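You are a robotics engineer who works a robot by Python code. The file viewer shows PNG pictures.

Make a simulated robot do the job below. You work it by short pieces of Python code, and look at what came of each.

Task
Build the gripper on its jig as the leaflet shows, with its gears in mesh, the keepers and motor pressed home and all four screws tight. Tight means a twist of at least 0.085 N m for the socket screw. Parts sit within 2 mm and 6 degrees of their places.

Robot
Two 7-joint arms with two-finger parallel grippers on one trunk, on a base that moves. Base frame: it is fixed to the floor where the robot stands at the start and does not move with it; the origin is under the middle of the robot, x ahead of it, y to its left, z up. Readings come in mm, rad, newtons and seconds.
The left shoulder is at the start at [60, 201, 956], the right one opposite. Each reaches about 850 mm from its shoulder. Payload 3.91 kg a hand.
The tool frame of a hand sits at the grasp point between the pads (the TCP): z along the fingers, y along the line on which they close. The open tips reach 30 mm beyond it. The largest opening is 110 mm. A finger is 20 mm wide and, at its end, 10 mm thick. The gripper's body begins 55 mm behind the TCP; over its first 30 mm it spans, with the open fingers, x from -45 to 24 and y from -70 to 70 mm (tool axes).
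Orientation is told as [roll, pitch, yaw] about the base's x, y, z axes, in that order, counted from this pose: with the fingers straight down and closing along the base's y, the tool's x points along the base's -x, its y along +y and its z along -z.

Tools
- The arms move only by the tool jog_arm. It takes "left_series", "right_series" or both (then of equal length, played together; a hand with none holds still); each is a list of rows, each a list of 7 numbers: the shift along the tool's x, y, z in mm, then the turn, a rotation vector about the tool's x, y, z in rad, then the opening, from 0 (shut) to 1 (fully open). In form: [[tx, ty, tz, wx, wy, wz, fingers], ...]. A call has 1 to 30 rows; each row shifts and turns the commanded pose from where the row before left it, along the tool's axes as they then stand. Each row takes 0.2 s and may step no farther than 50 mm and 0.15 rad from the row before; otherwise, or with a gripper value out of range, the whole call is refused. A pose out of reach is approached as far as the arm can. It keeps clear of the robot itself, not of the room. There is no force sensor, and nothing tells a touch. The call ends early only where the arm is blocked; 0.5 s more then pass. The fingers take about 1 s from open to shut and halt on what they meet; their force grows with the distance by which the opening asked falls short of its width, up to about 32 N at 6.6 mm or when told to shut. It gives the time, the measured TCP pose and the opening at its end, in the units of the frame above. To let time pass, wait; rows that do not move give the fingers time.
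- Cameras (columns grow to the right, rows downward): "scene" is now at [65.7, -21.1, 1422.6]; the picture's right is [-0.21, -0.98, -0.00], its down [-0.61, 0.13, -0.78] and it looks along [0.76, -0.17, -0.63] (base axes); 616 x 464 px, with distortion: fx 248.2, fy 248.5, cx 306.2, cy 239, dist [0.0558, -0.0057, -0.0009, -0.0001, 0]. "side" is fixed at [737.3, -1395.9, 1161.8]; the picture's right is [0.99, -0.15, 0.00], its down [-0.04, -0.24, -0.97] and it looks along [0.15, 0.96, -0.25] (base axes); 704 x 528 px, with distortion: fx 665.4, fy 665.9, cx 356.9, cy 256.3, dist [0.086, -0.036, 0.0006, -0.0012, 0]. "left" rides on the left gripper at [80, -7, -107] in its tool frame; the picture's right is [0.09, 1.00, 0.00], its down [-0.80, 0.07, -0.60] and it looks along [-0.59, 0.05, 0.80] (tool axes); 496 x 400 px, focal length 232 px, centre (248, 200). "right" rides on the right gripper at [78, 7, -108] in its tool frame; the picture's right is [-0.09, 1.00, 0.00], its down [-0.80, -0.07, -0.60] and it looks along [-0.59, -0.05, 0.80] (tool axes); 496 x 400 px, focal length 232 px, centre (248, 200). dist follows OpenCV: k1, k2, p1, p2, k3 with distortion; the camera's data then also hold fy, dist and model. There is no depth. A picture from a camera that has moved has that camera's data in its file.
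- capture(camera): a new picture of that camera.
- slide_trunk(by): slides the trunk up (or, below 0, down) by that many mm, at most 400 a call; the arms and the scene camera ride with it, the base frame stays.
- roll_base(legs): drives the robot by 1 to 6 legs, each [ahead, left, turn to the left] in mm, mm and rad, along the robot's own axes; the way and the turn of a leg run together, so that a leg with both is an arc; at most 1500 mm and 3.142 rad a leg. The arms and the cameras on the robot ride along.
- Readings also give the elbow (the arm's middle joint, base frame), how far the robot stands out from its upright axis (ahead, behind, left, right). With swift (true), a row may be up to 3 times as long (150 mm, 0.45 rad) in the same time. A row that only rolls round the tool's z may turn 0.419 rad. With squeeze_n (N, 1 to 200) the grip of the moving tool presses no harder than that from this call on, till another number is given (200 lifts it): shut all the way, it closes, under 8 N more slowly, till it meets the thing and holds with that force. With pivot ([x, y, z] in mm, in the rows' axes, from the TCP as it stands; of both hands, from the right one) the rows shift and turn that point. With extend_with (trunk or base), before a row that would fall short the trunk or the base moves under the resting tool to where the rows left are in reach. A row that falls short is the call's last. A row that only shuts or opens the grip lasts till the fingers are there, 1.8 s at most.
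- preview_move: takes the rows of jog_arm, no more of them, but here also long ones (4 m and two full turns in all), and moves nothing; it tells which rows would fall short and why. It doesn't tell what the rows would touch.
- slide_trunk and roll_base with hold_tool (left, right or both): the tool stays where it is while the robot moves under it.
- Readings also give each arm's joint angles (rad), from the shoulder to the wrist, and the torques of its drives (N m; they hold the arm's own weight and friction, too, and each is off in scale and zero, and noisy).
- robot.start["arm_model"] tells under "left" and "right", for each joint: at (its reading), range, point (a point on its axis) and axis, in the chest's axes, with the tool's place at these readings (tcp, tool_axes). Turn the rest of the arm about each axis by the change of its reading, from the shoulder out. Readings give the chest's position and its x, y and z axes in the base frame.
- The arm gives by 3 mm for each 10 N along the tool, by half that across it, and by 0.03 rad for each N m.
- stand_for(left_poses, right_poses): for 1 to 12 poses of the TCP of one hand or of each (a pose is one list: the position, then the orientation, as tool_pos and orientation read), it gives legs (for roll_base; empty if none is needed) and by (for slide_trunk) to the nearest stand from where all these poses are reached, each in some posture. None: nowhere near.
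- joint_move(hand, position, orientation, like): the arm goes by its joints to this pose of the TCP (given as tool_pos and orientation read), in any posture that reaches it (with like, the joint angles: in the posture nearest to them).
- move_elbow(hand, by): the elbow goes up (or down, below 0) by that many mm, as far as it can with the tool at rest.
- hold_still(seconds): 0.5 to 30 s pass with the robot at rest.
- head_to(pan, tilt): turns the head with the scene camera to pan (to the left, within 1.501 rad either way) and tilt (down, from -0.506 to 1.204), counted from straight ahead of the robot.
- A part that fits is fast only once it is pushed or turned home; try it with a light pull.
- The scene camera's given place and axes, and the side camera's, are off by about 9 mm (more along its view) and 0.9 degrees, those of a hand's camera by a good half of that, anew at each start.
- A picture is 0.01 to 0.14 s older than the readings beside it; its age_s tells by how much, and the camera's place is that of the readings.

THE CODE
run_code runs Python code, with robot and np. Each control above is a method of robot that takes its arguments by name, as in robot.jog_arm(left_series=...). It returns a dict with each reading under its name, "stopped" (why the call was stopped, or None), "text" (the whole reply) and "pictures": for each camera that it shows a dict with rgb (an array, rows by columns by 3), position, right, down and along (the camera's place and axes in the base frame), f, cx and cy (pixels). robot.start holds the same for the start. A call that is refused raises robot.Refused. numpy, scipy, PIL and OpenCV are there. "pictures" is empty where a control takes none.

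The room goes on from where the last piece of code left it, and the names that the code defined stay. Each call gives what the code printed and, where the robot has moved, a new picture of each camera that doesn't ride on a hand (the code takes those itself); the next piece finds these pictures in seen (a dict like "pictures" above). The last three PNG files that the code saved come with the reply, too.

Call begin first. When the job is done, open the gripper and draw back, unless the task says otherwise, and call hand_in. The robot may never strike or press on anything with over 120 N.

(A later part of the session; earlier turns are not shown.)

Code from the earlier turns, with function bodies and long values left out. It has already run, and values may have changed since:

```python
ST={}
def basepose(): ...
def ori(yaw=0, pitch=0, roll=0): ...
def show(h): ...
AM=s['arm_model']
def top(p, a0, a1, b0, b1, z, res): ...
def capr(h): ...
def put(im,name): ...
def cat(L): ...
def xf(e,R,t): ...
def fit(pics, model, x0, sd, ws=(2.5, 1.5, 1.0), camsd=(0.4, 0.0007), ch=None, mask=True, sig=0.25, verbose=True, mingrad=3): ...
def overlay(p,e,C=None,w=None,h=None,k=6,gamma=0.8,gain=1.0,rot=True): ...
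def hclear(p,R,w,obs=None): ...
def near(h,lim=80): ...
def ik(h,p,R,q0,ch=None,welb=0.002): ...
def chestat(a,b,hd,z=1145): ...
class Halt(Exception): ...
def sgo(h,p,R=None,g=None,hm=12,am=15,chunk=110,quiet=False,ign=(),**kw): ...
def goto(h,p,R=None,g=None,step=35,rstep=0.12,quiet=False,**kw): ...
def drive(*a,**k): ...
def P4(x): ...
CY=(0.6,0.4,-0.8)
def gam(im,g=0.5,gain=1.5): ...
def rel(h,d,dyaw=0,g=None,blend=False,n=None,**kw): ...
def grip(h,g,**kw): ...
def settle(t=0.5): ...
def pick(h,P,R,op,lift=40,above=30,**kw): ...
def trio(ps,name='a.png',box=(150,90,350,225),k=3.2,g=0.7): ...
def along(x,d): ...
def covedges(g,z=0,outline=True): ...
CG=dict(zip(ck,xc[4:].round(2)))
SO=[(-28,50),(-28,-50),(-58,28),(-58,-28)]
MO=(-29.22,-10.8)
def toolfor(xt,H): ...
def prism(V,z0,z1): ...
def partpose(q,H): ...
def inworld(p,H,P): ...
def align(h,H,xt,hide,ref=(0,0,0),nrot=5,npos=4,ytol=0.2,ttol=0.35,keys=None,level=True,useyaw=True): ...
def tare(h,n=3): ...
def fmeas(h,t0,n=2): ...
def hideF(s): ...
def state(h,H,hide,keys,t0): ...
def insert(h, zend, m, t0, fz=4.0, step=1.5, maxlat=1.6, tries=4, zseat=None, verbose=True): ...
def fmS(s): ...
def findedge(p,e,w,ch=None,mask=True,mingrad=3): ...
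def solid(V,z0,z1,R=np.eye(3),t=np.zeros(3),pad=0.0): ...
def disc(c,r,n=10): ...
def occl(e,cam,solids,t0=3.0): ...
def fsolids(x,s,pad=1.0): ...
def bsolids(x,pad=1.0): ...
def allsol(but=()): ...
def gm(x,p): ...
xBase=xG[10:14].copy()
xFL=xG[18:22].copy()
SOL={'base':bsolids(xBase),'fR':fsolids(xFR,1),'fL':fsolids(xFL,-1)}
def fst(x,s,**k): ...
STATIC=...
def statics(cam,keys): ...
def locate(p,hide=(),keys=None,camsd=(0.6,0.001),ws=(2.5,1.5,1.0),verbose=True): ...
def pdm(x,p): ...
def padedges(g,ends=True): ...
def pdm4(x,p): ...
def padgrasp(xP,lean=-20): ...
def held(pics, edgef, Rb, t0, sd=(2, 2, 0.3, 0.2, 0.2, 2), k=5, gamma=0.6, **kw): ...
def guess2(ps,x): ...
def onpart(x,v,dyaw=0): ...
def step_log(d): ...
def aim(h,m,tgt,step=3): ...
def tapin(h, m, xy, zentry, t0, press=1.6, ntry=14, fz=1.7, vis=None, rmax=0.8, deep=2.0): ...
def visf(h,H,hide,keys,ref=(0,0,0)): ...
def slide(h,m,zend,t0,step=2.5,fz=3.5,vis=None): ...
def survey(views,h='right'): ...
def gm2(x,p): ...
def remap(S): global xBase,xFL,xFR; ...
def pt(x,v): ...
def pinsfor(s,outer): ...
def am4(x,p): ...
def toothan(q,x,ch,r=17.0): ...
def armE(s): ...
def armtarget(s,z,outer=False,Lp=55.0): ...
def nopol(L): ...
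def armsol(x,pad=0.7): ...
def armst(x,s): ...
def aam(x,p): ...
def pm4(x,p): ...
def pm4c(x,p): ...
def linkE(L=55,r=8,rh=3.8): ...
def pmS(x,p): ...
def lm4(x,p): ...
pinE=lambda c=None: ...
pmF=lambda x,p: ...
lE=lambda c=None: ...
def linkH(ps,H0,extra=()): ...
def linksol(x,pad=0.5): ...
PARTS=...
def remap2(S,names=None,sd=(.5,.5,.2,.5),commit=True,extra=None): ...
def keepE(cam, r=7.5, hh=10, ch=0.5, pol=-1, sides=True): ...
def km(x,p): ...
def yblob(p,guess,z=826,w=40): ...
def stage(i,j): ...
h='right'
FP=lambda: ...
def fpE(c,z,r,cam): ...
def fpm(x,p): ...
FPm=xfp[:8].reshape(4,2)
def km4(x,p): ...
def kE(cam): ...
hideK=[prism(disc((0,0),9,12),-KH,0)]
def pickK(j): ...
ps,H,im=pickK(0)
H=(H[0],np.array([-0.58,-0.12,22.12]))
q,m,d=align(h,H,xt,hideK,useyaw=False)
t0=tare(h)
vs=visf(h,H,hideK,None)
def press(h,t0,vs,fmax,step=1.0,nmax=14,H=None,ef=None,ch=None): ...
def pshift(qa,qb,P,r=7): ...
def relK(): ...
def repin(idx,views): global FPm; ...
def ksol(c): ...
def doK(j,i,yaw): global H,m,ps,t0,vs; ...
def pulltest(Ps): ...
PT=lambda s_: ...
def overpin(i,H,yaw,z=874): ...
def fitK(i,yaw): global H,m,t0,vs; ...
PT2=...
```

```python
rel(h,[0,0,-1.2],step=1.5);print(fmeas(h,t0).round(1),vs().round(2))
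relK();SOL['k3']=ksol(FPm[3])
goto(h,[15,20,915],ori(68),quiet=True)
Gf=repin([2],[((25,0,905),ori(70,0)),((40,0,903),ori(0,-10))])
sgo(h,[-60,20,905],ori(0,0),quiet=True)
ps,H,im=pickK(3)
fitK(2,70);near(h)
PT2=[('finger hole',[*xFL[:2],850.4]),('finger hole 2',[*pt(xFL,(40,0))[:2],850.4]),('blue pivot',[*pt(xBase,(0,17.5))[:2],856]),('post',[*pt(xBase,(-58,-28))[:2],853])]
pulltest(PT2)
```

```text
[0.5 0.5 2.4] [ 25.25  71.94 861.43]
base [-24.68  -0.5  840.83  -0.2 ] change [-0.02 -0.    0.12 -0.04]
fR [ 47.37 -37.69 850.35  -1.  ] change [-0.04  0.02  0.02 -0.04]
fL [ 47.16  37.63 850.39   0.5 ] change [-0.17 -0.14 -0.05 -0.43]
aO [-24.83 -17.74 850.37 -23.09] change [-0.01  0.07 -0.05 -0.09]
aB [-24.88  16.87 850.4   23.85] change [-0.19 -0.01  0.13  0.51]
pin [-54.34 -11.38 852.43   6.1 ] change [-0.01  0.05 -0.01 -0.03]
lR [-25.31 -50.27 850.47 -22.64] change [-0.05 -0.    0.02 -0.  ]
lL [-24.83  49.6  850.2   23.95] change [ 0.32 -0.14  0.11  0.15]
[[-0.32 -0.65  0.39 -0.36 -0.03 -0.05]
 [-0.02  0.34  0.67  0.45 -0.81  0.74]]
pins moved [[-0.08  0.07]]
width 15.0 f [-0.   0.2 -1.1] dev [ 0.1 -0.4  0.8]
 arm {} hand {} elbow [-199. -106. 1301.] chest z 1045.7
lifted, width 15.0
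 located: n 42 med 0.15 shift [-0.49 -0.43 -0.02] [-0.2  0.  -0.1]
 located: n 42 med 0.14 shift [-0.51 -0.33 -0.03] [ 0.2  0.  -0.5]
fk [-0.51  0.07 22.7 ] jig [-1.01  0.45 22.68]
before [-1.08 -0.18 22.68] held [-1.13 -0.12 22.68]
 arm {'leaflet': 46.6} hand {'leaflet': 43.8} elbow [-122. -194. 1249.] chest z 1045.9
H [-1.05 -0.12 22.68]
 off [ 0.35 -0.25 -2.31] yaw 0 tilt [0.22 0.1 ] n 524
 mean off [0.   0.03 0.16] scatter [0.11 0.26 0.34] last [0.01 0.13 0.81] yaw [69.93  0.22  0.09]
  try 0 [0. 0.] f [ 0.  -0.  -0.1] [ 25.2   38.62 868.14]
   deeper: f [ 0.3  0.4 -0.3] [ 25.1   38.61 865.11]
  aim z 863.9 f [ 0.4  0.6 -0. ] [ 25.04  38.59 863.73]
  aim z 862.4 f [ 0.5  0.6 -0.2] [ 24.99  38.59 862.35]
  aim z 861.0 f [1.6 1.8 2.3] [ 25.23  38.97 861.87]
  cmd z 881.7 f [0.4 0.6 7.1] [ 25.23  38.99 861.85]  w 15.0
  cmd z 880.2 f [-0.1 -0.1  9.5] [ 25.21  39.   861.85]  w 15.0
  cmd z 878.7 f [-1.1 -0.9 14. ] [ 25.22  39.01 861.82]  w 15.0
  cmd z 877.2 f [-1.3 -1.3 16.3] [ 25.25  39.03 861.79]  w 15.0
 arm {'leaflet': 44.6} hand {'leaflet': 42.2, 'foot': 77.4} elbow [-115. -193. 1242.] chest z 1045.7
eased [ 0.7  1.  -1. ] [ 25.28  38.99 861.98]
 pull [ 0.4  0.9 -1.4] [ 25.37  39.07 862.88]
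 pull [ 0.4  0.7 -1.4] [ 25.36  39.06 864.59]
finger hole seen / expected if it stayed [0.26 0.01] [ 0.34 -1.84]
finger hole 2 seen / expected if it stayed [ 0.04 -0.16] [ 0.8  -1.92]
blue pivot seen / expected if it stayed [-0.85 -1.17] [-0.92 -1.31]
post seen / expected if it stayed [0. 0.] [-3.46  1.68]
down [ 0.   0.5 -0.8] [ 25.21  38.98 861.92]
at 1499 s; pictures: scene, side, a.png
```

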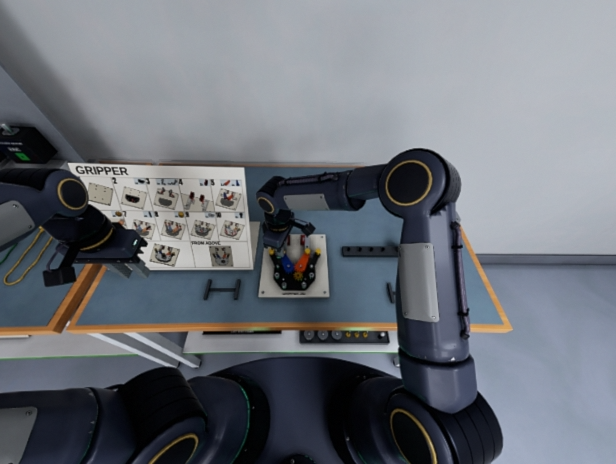

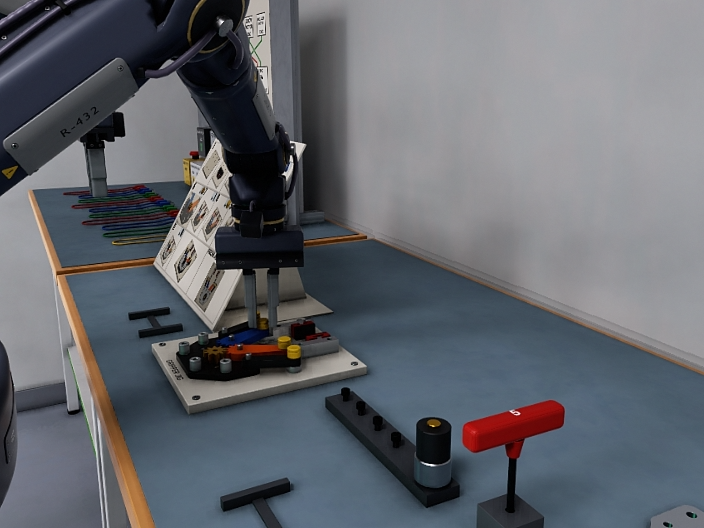

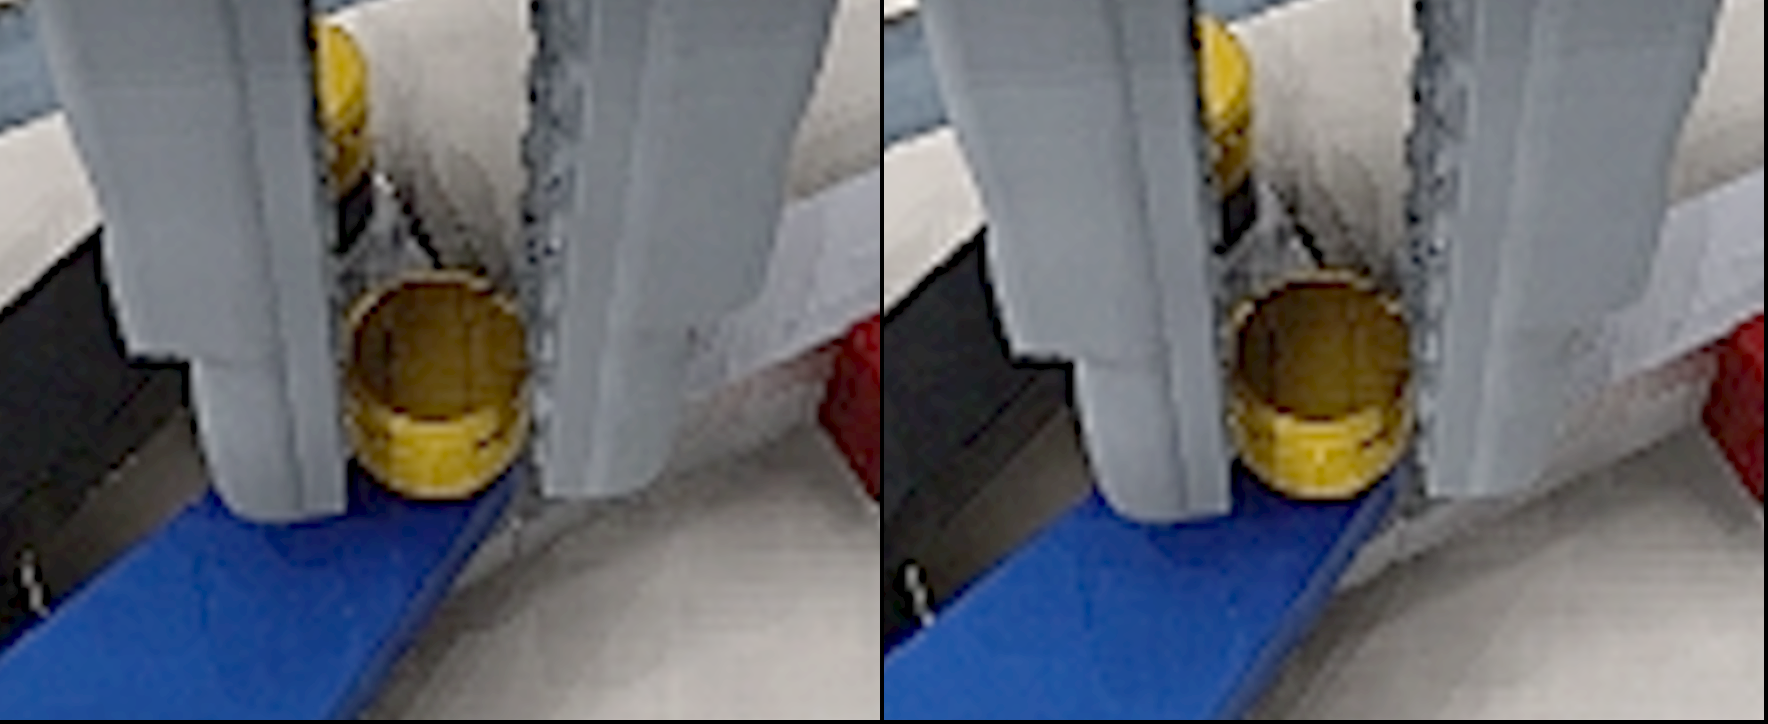

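```python
rel(h,[0,0,-1.2],step=1.5);print(fmeas(h,t0).round(1),vs().round(2))
relK();SOL['k2']=ksol(FPm[2])
goto(h,[15,0,915],ori(68),quiet=True)
S=survey([((-15,0,905),ori(80,0)),((20,0,905),ori(0,-12)),((0,-20,905),ori(-40,0))]);Gf,gm_,x=remap2(S)
put(gam(top(Gf[1],-100,70,-95,95,852,6),0.7,1.2),'a.png')
print(basepose(),CG)
q0=np.array(ST['right_joint angles'])
for a_,b_ in((-446,-18),(-428,-18),(-435,-120),(-435,-220)):
    for zc in(1045,980):
        q_,e_=ik('right',np.array([157,-515,851.]),ori(90),q0,ch=chestat(a_,b_,0,zc));print(a_,b_,zc,round(e_,1),q_.round(2))
```

```text
[0.3 0.5 1.9] [ 25.19  38.96 861.82]
base [-25.    -0.36 840.69  -0.12] change [-0.32  0.15 -0.13  0.08]
fR [ 47.26 -37.69 850.46  -1.05] change [-0.11  0.    0.11 -0.04]
fL [ 46.81  37.73 850.41   0.78] change [-0.34  0.1   0.02  0.28]
aO [-24.99 -17.64 850.43 -23.02] change [-0.15  0.09  0.06  0.06]
aB [-25.18  16.89 850.5   23.93] change [-0.29  0.01  0.1   0.08]
pin [-54.51 -11.37 852.51   6.26] change [-0.17  0.01  0.08  0.16]
lR [-25.51 -50.05 850.47 -22.63] change [-0.2   0.23 -0.01  0.01]
lL [-25.4   49.46 850.26  23.87] change [-0.56 -0.14  0.06 -0.08]
[[-0.53  0.39  0.14 -0.57 -0.08 -0.31]
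 [-0.76 -0.27 -0.15  0.16  0.57 -1.26]
 [-0.22 -0.01 -0.32 -0.36 -0.03  0.45]]
[-446.403  -17.97    -0.008] {'p1': 17.5, 'p2': 50, 's1x': -28, 's1y': 50, 's2x': -58, 's2y': 28, 'mx': -29.22, 'my': -10.8, 'rp': 3.85, 'rs': 3.27, 'rm': 3.57, 'xf': 11.95, 'xb': -67.95, 'yw': 62, 'xc': -32.66, 'yb': 33.7}
-446 -18 1045 0.0 [ 0.37  1.11 -0.34  0.61 -0.    1.27 -2.07]
-446 -18 980 0.0 [ 0.34  1.04 -0.36  0.57 -0.    1.4  -2.07]
-428 -18 1045 0.0 [ 0.36  1.04 -0.35  0.76 -0.    1.19 -2.08]
-428 -18 980 0.0 [ 0.32  0.96 -0.37  0.72 -0.    1.32 -2.08]
-435 -120 1045 0.0 [ 0.14  0.98 -0.4   1.02 -0.    1.06 -1.92]
-435 -120 980 0.0 [ 0.09  0.89 -0.43  0.99 -0.    1.19 -1.92]
-435 -220 1045 0.0 [-0.06  0.97 -0.42  1.17 -0.    0.98 -1.74]
-435 -220 980 0.0 [-0.12  0.88 -0.45  1.14 -0.    1.11 -1.74]
at 1513 s; pictures: scene, side, a.png
```

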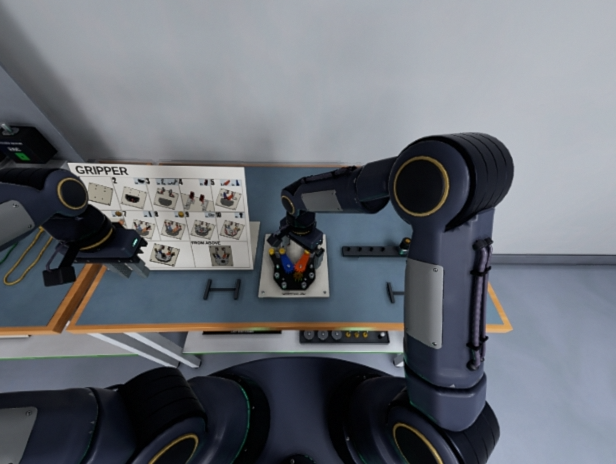

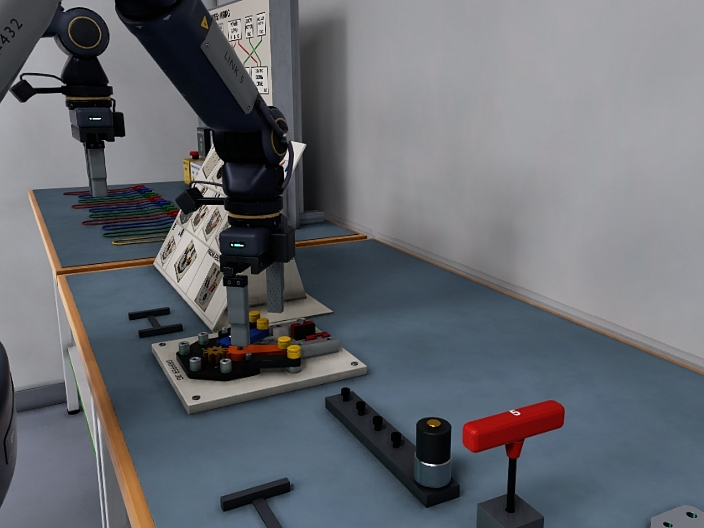

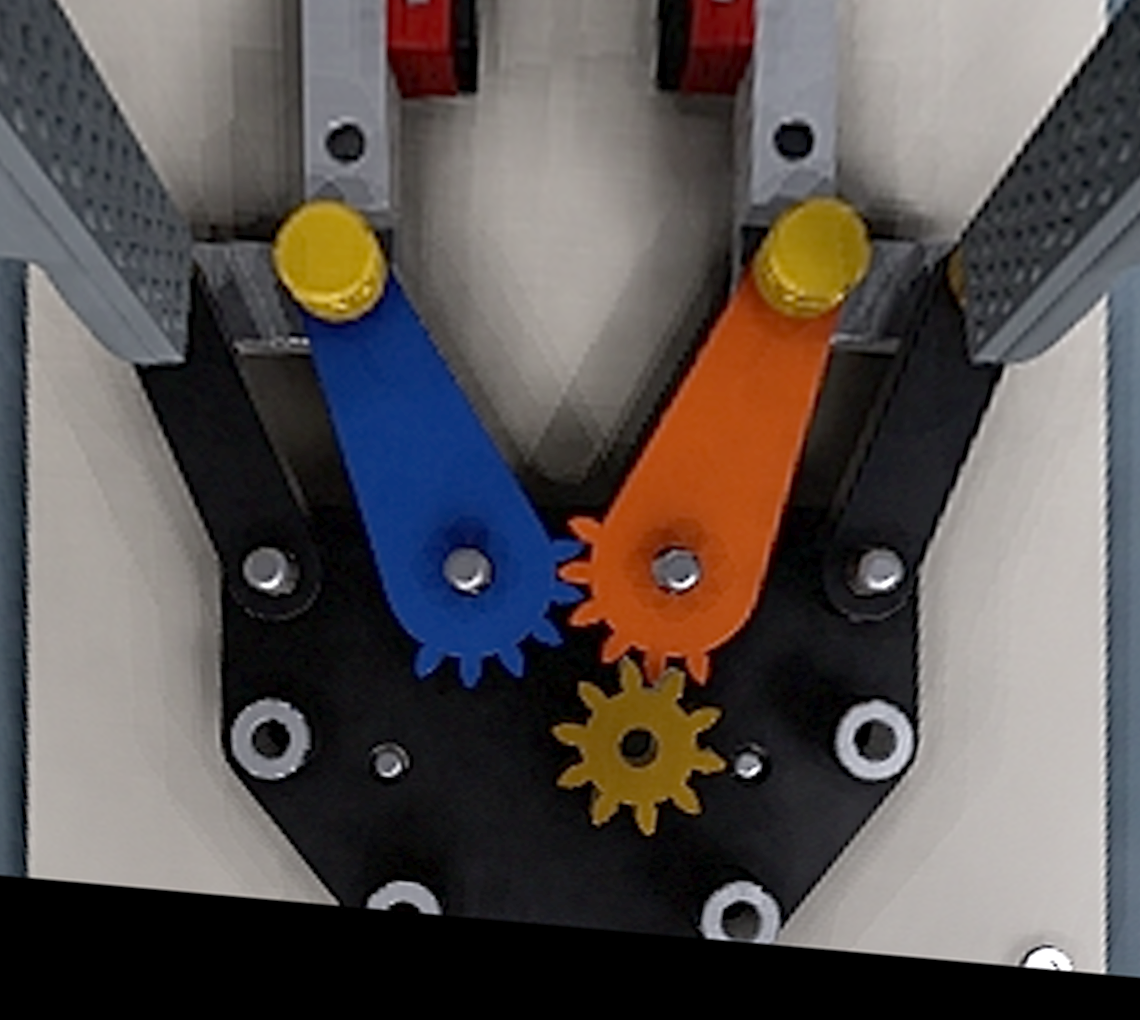

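```python
print(np.round(AM['right']['range'],2))
sgo(h,[-20,-100,1010],ori(0,0),quiet=True)
drive(-448,-120,0);show('right');show('left');near('left')
sgo(h,[100,-420,1020],ori(30,0),quiet=True)
S=survey([((185,-515,985),ori(60,0))]);near(h);show(h)
put(gam(top(S[0],90,280,-600,-420,825,5),0.7,1.2),'a.png')
```

```text
[[-2.25  2.25]
 [-1.47  2.06]
 [-2.57  2.57]
 [ 0.03  2.65]
 [-2.86  2.86]
 [-2.01  2.01]
 [-3.    3.  ]]
base [-451.312 -120.008    0.005]
right p [ -21.8  -197.97 1009.  ] yaw,pitch,roll [0.65 0.11 0.11] w 109.6 q [-0.37, 0.469, 0.087, 1.726, -0.391, 1.131, 0.648]
left p [-135.13  234.22 1029.9 ] yaw,pitch,roll [ 0.59  0.06 -0.06] w 27.0 q [-0.705, -0.127, -0.908, 1.995, -0.48, 1.19, -0.026]
 arm {} hand {} elbow [-425.  223. 1353.] chest z 1045.6
 arm {} hand {'key': 45.5} elbow [-122. -458. 1206.] chest z 1045.8
right p [ 185.51 -513.49  985.6 ] yaw,pitch,roll [59.78  0.11 -0.29] w 109.6 q [0.276, 0.953, 0.15, 0.592, -0.466, 1.527, -1.229]
at 1522 s; pictures: scene, side, a.png
```

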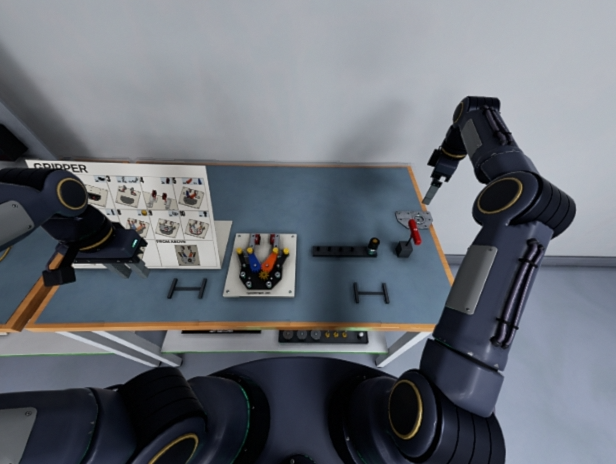

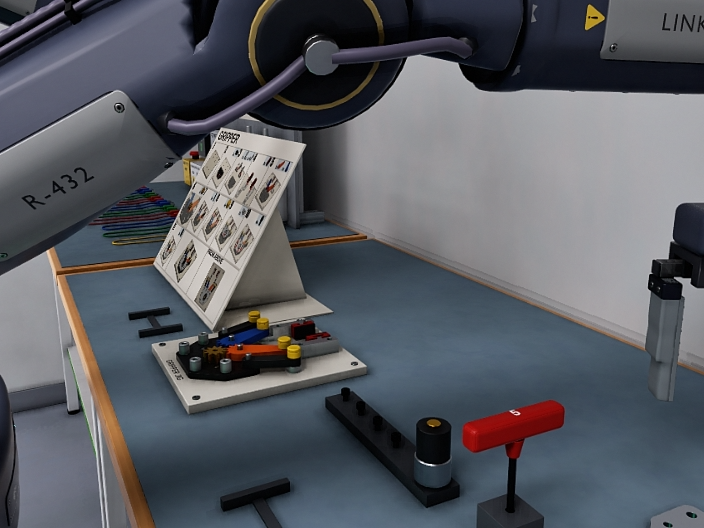

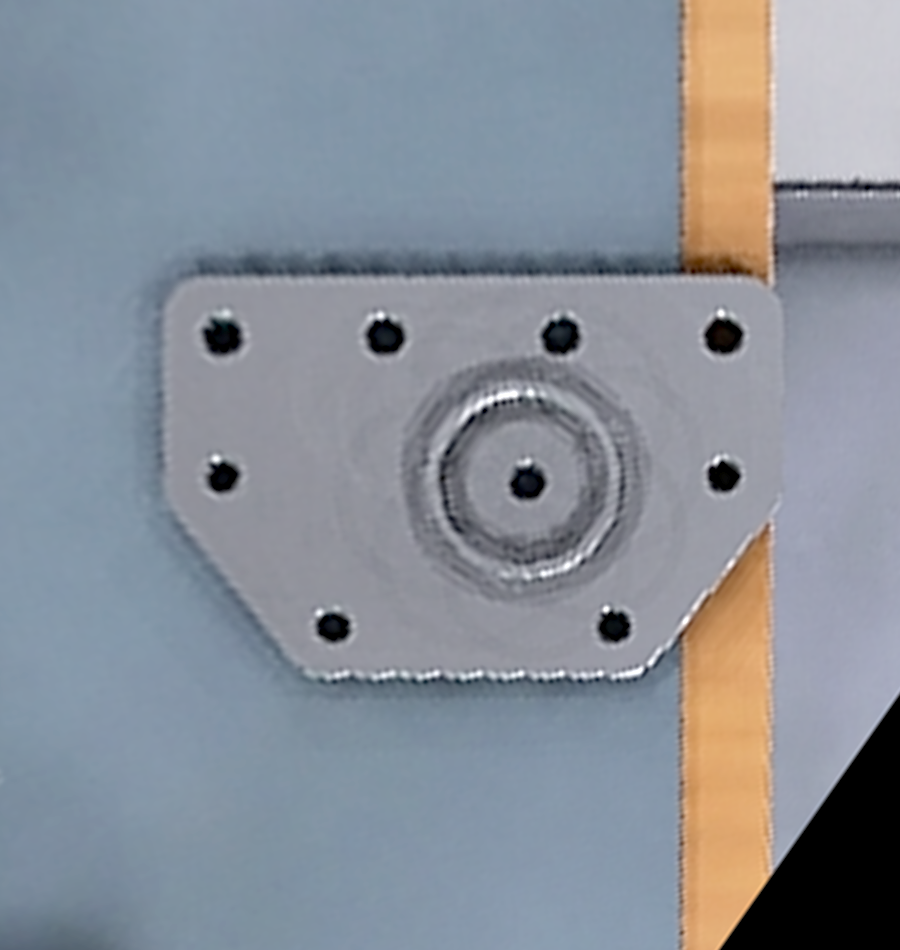

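```python
S+=survey([((185,-515,910),ori(90,0)),((185,-515,880),ori(90,0))]);near(h);show(h)
def cm4(x,p): return xf(cat(covedges(CG)),*P4(x))
xc,Fc,D=fit(S,cm4,[213,-514.4,825,0],[2,2,.3,2],ws=(3,2,1.2,1),camsd=(0.5,0.001));print(D[:,:3].round(2))
put(overlay(Fc[-1],cm4(xc,Fc[-1]),k=5),'b.png')
P=[*along(xc,-28),850.7]
ps=pick(h,P,ori(xc[3]+90),96,lift=25,above=29)
trio(ps,box=(130,30,370,260),k=2.7)
```

```text
arm {'key': 65.6} hand {'key': 26.6} elbow [-115. -472. 1168.] chest z 1045.8
right p [ 187.94 -514.41  881.6 ] yaw,pitch,roll [89.69  0.   -0.06] w 109.6 q [0.358, 1.052, 0.201, 0.726, -0.529, 1.311, -1.703]
fit n 554 med 0.114 inl 0.94 
 x [ 212.91 -514.71  825.07    0.12] 
 sd [0.29 0.29 0.21 0.04]
[[ 0.29 -0.05 -0.34]
 [-0.05 -0.18  0.41]
 [-0.24  0.24 -0.27]]
width 79.8 f [-0.1 -0.   1.7] dev [ 0.6 -1.4  1.3]
 arm {'key': 59.1} hand {'key': 25.4} elbow [-111. -478. 1157.] chest z 1045.9
lifted, width 79.8
at 1532 s; pictures: scene, side, b.png, a.png
```

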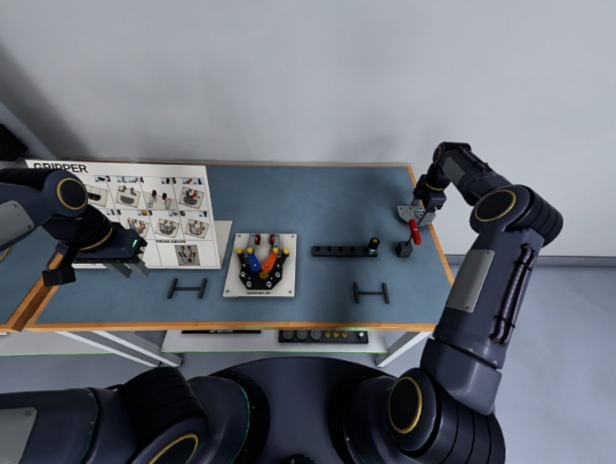

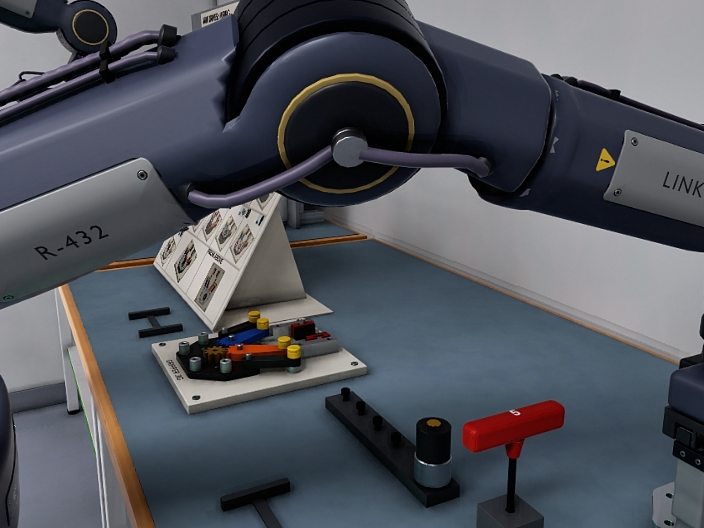

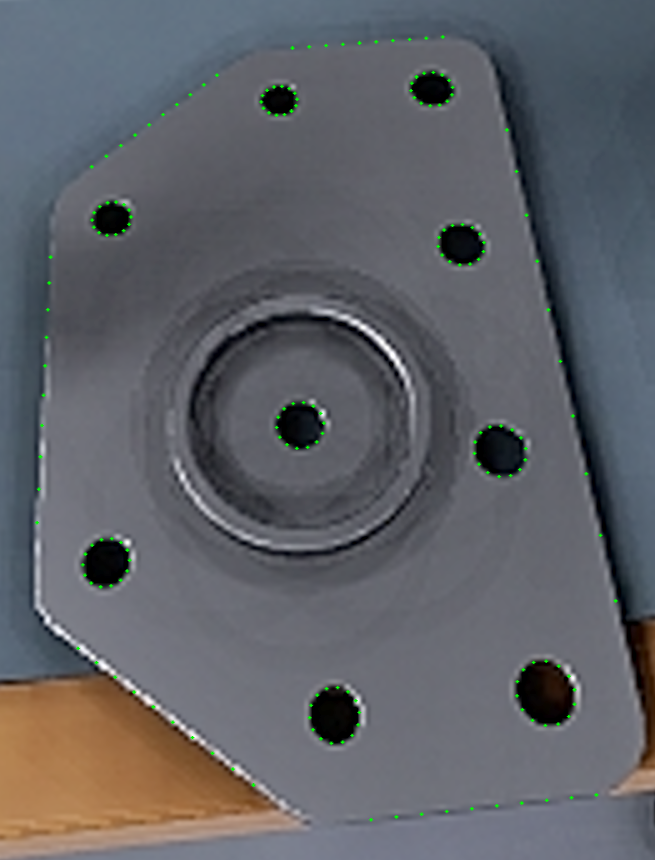

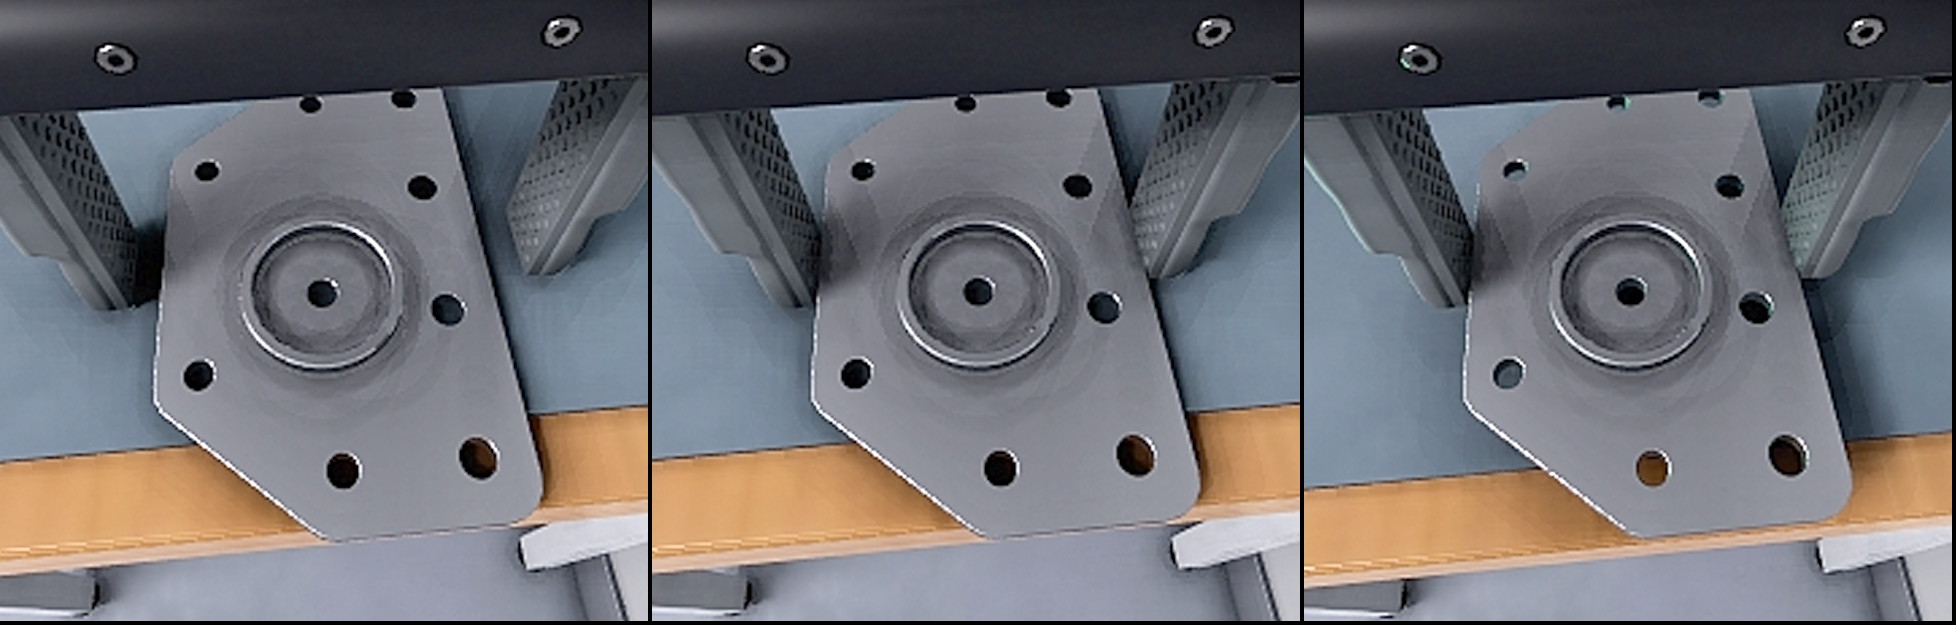

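```python
H0=guess2(ps,xc);cE=lambda c=None:covedges(CG)
H,im=held([ps[2]],cE,H0[0],H0[1],sd=(1.5,1.5,0.5,0.5,0.5,1));print(H[1].round(2))
R=ori(90)
sgo(h,[188,-515,915],R,quiet=True);sgo(h,[180,-200,915],R,quiet=True);sgo(h,[60,-100,915],R,quiet=True)
xt=[xBase[0],xBase[1],866,xBase[3]];Pt,Rt=toolfor(xt,H);print(Pt)
sgo(h,Pt+[0,0,20],Rt);goto(h,Pt,Rt);settle()
p=capr(h);H,im=held([ps[2],p],cE,H0[0],H0[1],sd=(1.5,1.5,0.5,0.5,0.5,1));print(H[1].round(2));put(im,'b.png')
COUT=[(CG['xf'],-CG['yw']),(CG['xf'],CG['yw']),(CG['xc'],CG['yw']),(CG['xb'],CG['yb']),(CG['xb'],-CG['yb']),(CG['xc'],-CG['yw'])]
hideC=[prism(COUT,-5,0)]
q=locate(p,[inworld(p,H,P_) for P_ in hideC],camsd=(1.5,0.002),ws=(4,2.5,1.5,1));print(partpose(q,H)[:2])
put(overlay(q,q['_e'],k=3.5,w=480,h=330,C=np.array([-30,-20,850])),'a.png')
```

```text
fit n 127 med 0.126 inl 0.91 
 x [ 1.16 -0.54  0.76 -0.33 -0.48  0.09] 
 sd [0.03 0.04 0.1  0.13 0.14 0.04]
[  0.11 -27.92  26.21]
[-52.705  -0.338 892.44 ]
right p [-52.04  -1.97 912.2 ] yaw,pitch,roll [89.92 -0.11  0.57] w 79.8 q [-0.595, 0.948, 0.251, 1.524, -0.532, 1.019, -0.429]
 arm {} hand {} elbow [-161. -244. 1282.] chest z 1043.5
right p [-52.45  -1.62 893.1 ] yaw,pitch,roll [89.92 -0.    0.57] w 79.8 q [-0.592, 0.981, 0.237, 1.536, -0.548, 0.974, -0.419]
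fit n 257 med 0.145 inl 0.83 
 x [ 1.19 -0.67  0.92 -0.36 -0.4   0.05] 
 sd [0.02 0.03 0.07 0.1  0.1  0.03]
[  0.23 -27.95  26.06]
 located: n 166 med 0.1 shift [-0.13 -0.18  0.19] [-1.6  0.3 -2.4]
(array([-25.074,  -1.639, 866.785]), array([-0.367,  0.162, -0.36 ]))
at 1543 s; pictures: scene, side, b.png, a.png
```

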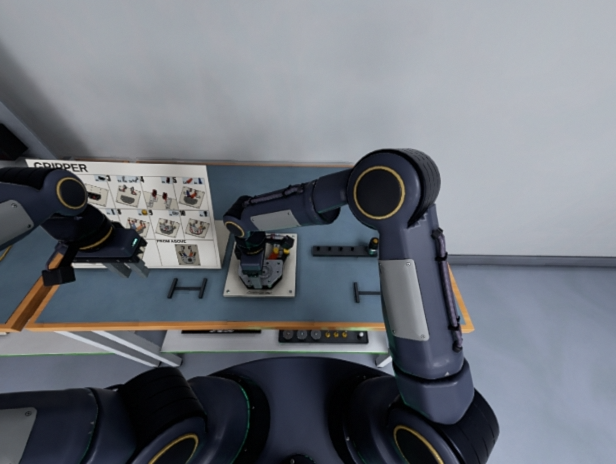

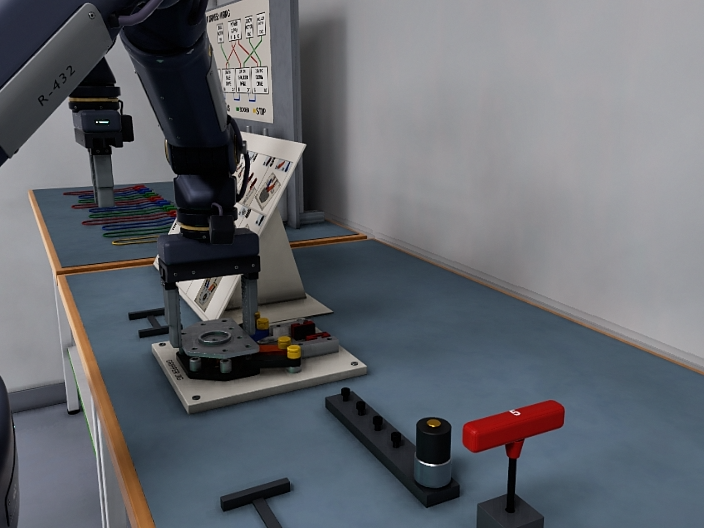

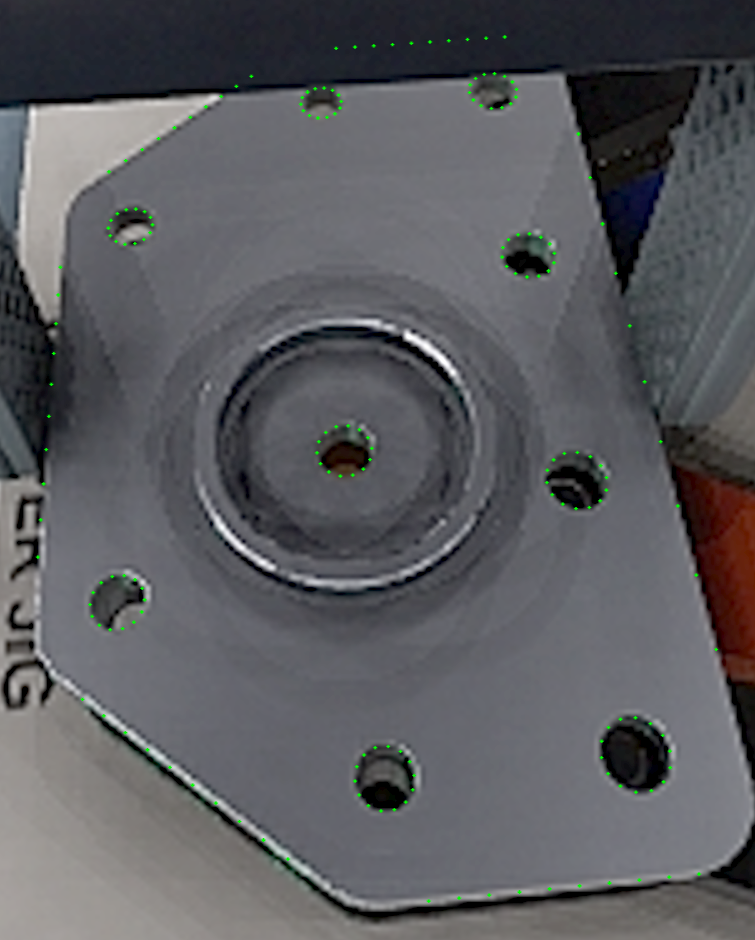

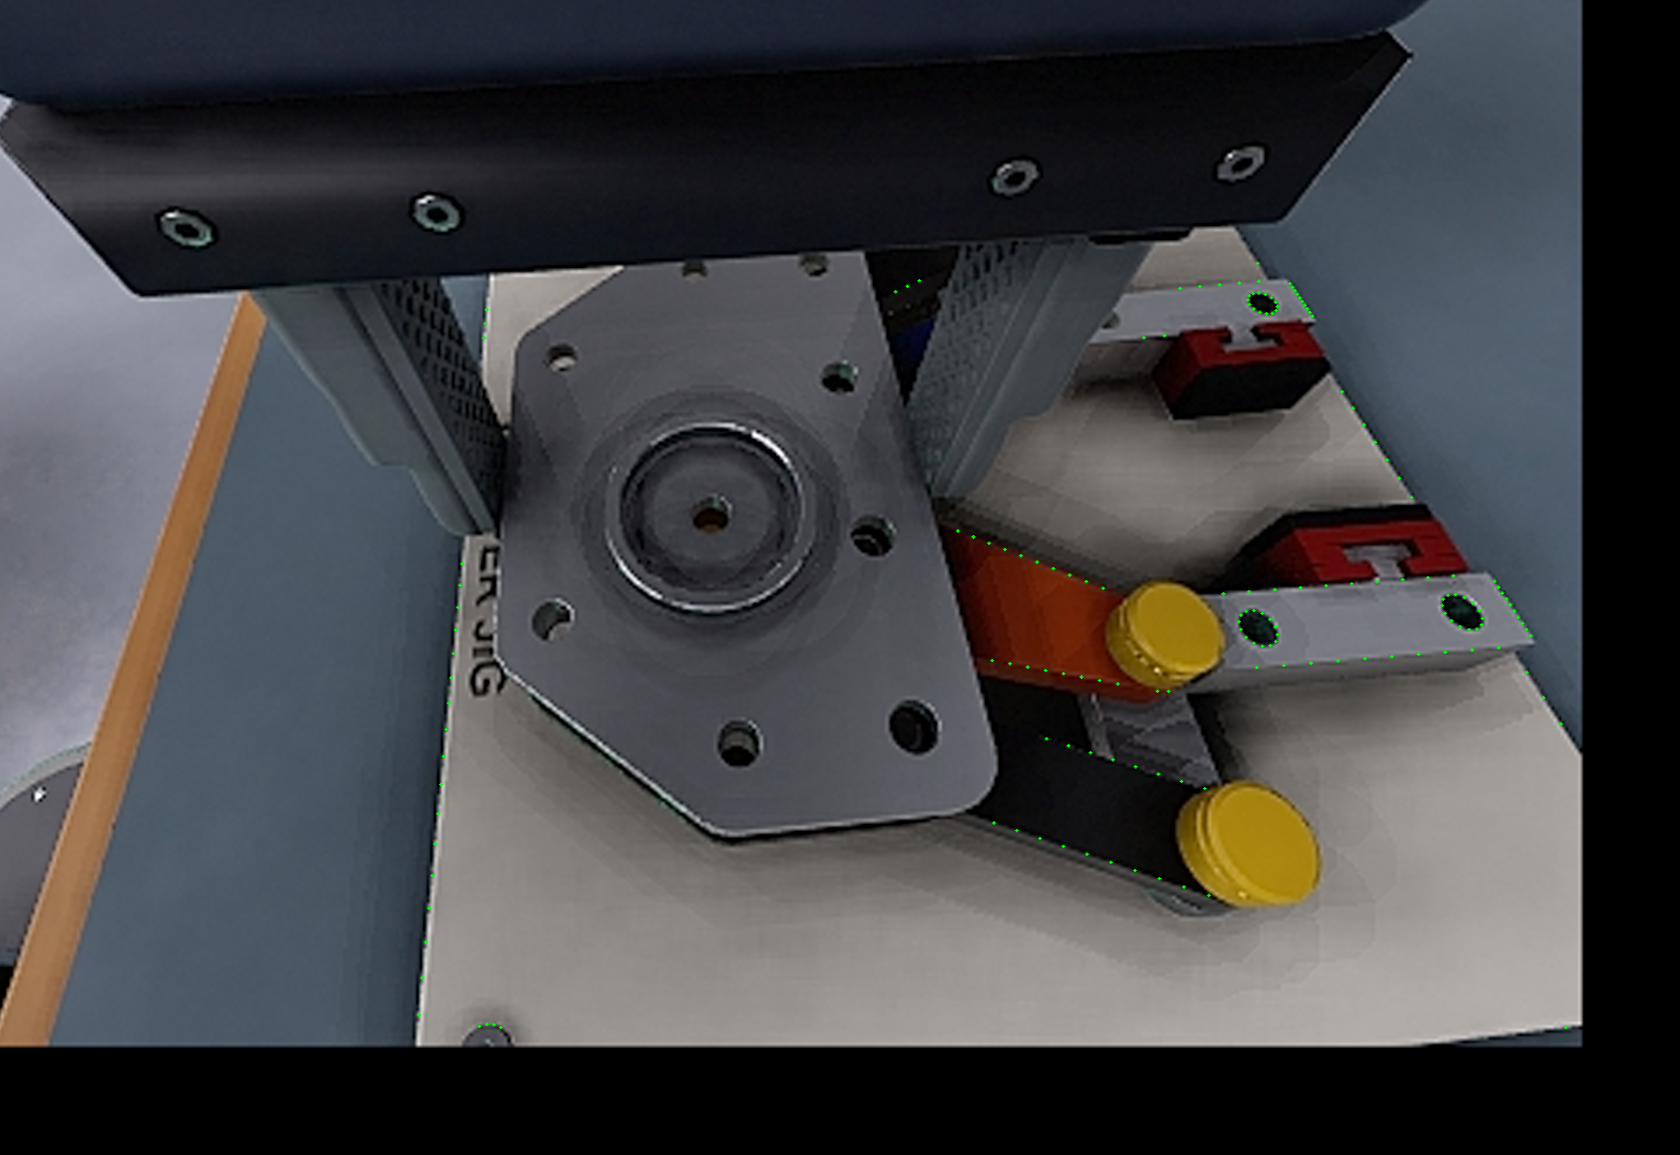

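```python
def look(h,H,hide,keys=None):
    p=capr(h);q=locate(p,[inworld(p,H,P) for P in hide],keys,camsd=(0.7,0.002),verbose=False);return (q,)+partpose(q,H)
xt=[xBase[0],xBase[1],865,xBase[3]];ref=(0,0,0)
q,m,d=align(h,H,xt,hideC,ytol=0.27,nrot=7)
t0=tare(h);vs=visf(h,H,hideC,None)
ok=tapin(h,m,xBase[:2],861.5,t0,vis=vs,deep=1.3);print(ok)
q,t,e,R=look(h,H,hideC);print(t.round(2),e.round(2));put(gam(overlay(q,None,C=pt([*t,e[0]],(-25,-5)),w=200,h=200,k=5),0.7,1.2),'a.png')
Hn,im=held([q],cE,H[0],H[1],sd=(.5,.5,0.5,1,1,1))
```

```text
off [ 0.07  1.27 -1.8 ] yaw 0.25 tilt [ 0.17 -0.37] n 167
 off [ 0.13  0.14 -1.69] yaw -0.25 tilt [0.24 0.09] n 163
 mean off [-0.02  0.02  0.03] scatter [0.24 0.24 0.18] last [-0.08  0.08  0.16] yaw [0.14 0.21 0.07]
  try 0 [0. 0.] f [ 0.   0.1 -0.2] [-25.14  -0.7  860.01]
   deeper: f [ 0.1 -0.2  1.5] [-25.24  -0.88 858.95]
True
[-25.24  -0.86 858.94] [ 0.16  0.23 -0.04]
fit n 129 med 0.156 inl 0.87 
 x [ 0.   -0.14  0.21 -0.07 -0.05 -0.06] 
 sd [0.03 0.04 0.1  0.14 0.14 0.04]
at 1554 s; pictures: scene, side, a.png
```

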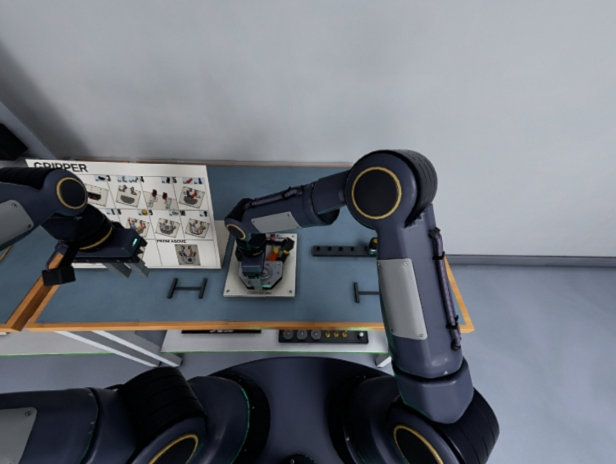

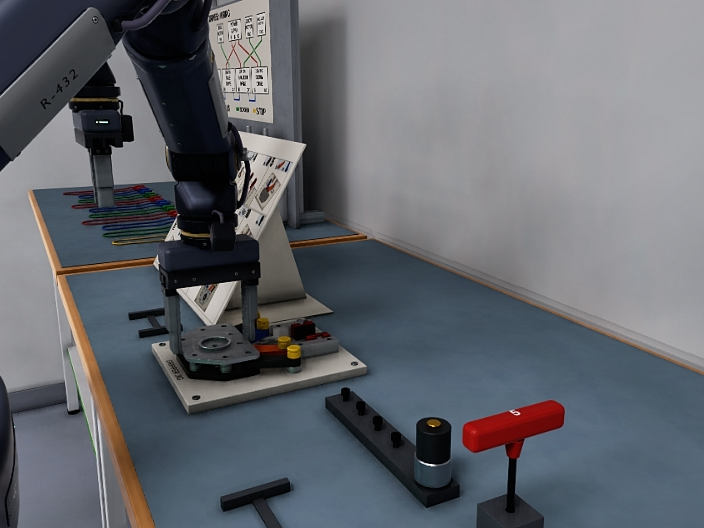

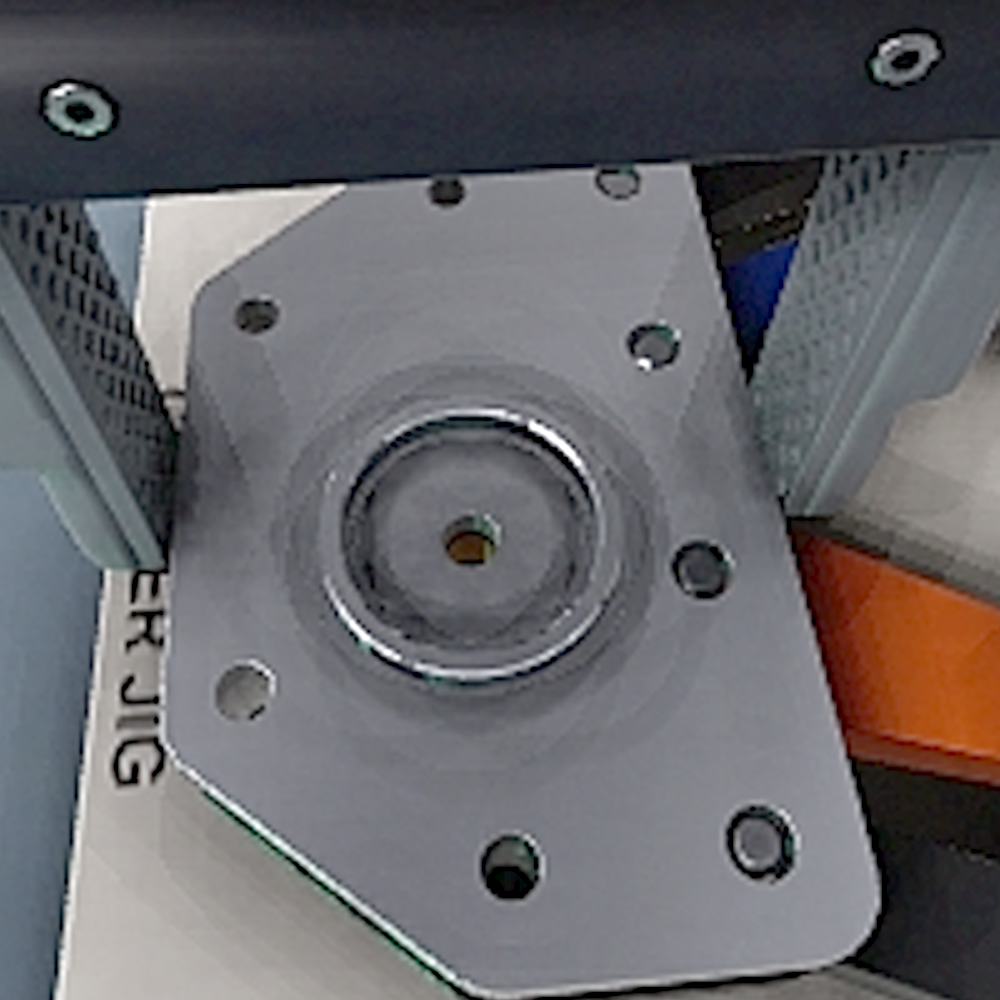

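```python
def rearerr(t,e):
    x=[*t,e[0]];return np.array([pt(x,c)[:2]-pt(xBase,c)[:2] for c in SO])
best=None
for i in range(8):
    aim(h,m,[*xBase[:2],860.0]);settle()
    q,t,e,R=look(h,H,hideC);er=rearerr(t,e);print(t.round(2),e.round(2),np.abs(er).max().round(2))
    aim(h,m,[xBase[0],xBase[1]+0.15,858.0],step=1.2);f_=fmeas(h,t0);q,t,e,R=look(h,H,hideC);er=rearerr(t,e);print('  ',t.round(2),e.round(2),np.linalg.norm(er,axis=1).round(2),f_.round(1))
    if np.linalg.norm(er,axis=1).max()<0.42: break
grip(h,88/110);settle();rel(h,[0,0,30]);settle()
xCv=np.array([t[0],t[1],858.3,e[0]])
SOL['cov']=[solid(COUT,-5,0,*P4(xCv),0.3),solid(disc(MO,19.5,16),0,4,*P4(xCv),0.3)]
PARTS['cov']=(xCv,lambda x,cam:cm4(x,None));PARTS.pop('pin');PARTS.pop('base');STATIC.pop('pin');STATIC.pop('base')
S=survey([((-45,0,915),ori(90,0)),((0,0,905),ori(0,-10)),((-30,-10,905),ori(-40,0))]);Gf,gm_,x=remap2(S)
put(gam(top(Gf[1],-105,50,-85,85,858.3,7),0.7,1.2),'a.png')
```

```text
[-25.41  -0.25 859.86] [0.13 0.2  0.07] 0.63
   [-24.92  -0.29 858.63] [ 0.06  0.24 -0.06] [0.09 0.24 0.12 0.2 ] [-1.4  0.5  3. ]
fR [ 47.26 -37.64 850.47  -0.96] change [-0.    0.05  0.    0.09]
fL [ 46.73  37.75 850.45   1.06] change [-0.08  0.02  0.04  0.27]
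aO [-25.13 -17.46 850.52 -23.13] change [-0.14  0.19  0.08 -0.11]
aB [-25.55  16.9  850.4   23.87] change [-0.37  0.02 -0.09 -0.06]
lR [-25.65 -50.68 850.18 -22.66] change [-0.14 -0.63 -0.29 -0.03]
lL [-25.55  49.37 850.28  23.92] change [-0.16 -0.09  0.02  0.05]
cov [-25.    -0.25 858.57   0.1 ] change [-0.08  0.04  0.27  0.04]
[[-0.99 -0.75 -0.75 -1.41  0.44 -0.26]
 [-0.74 -0.11  0.21 -0.56  0.44 -0.42]
 [-0.71  0.14  0.67  1.02  0.37 -0.07]]
at 1567 s; pictures: scene, side, a.png
```

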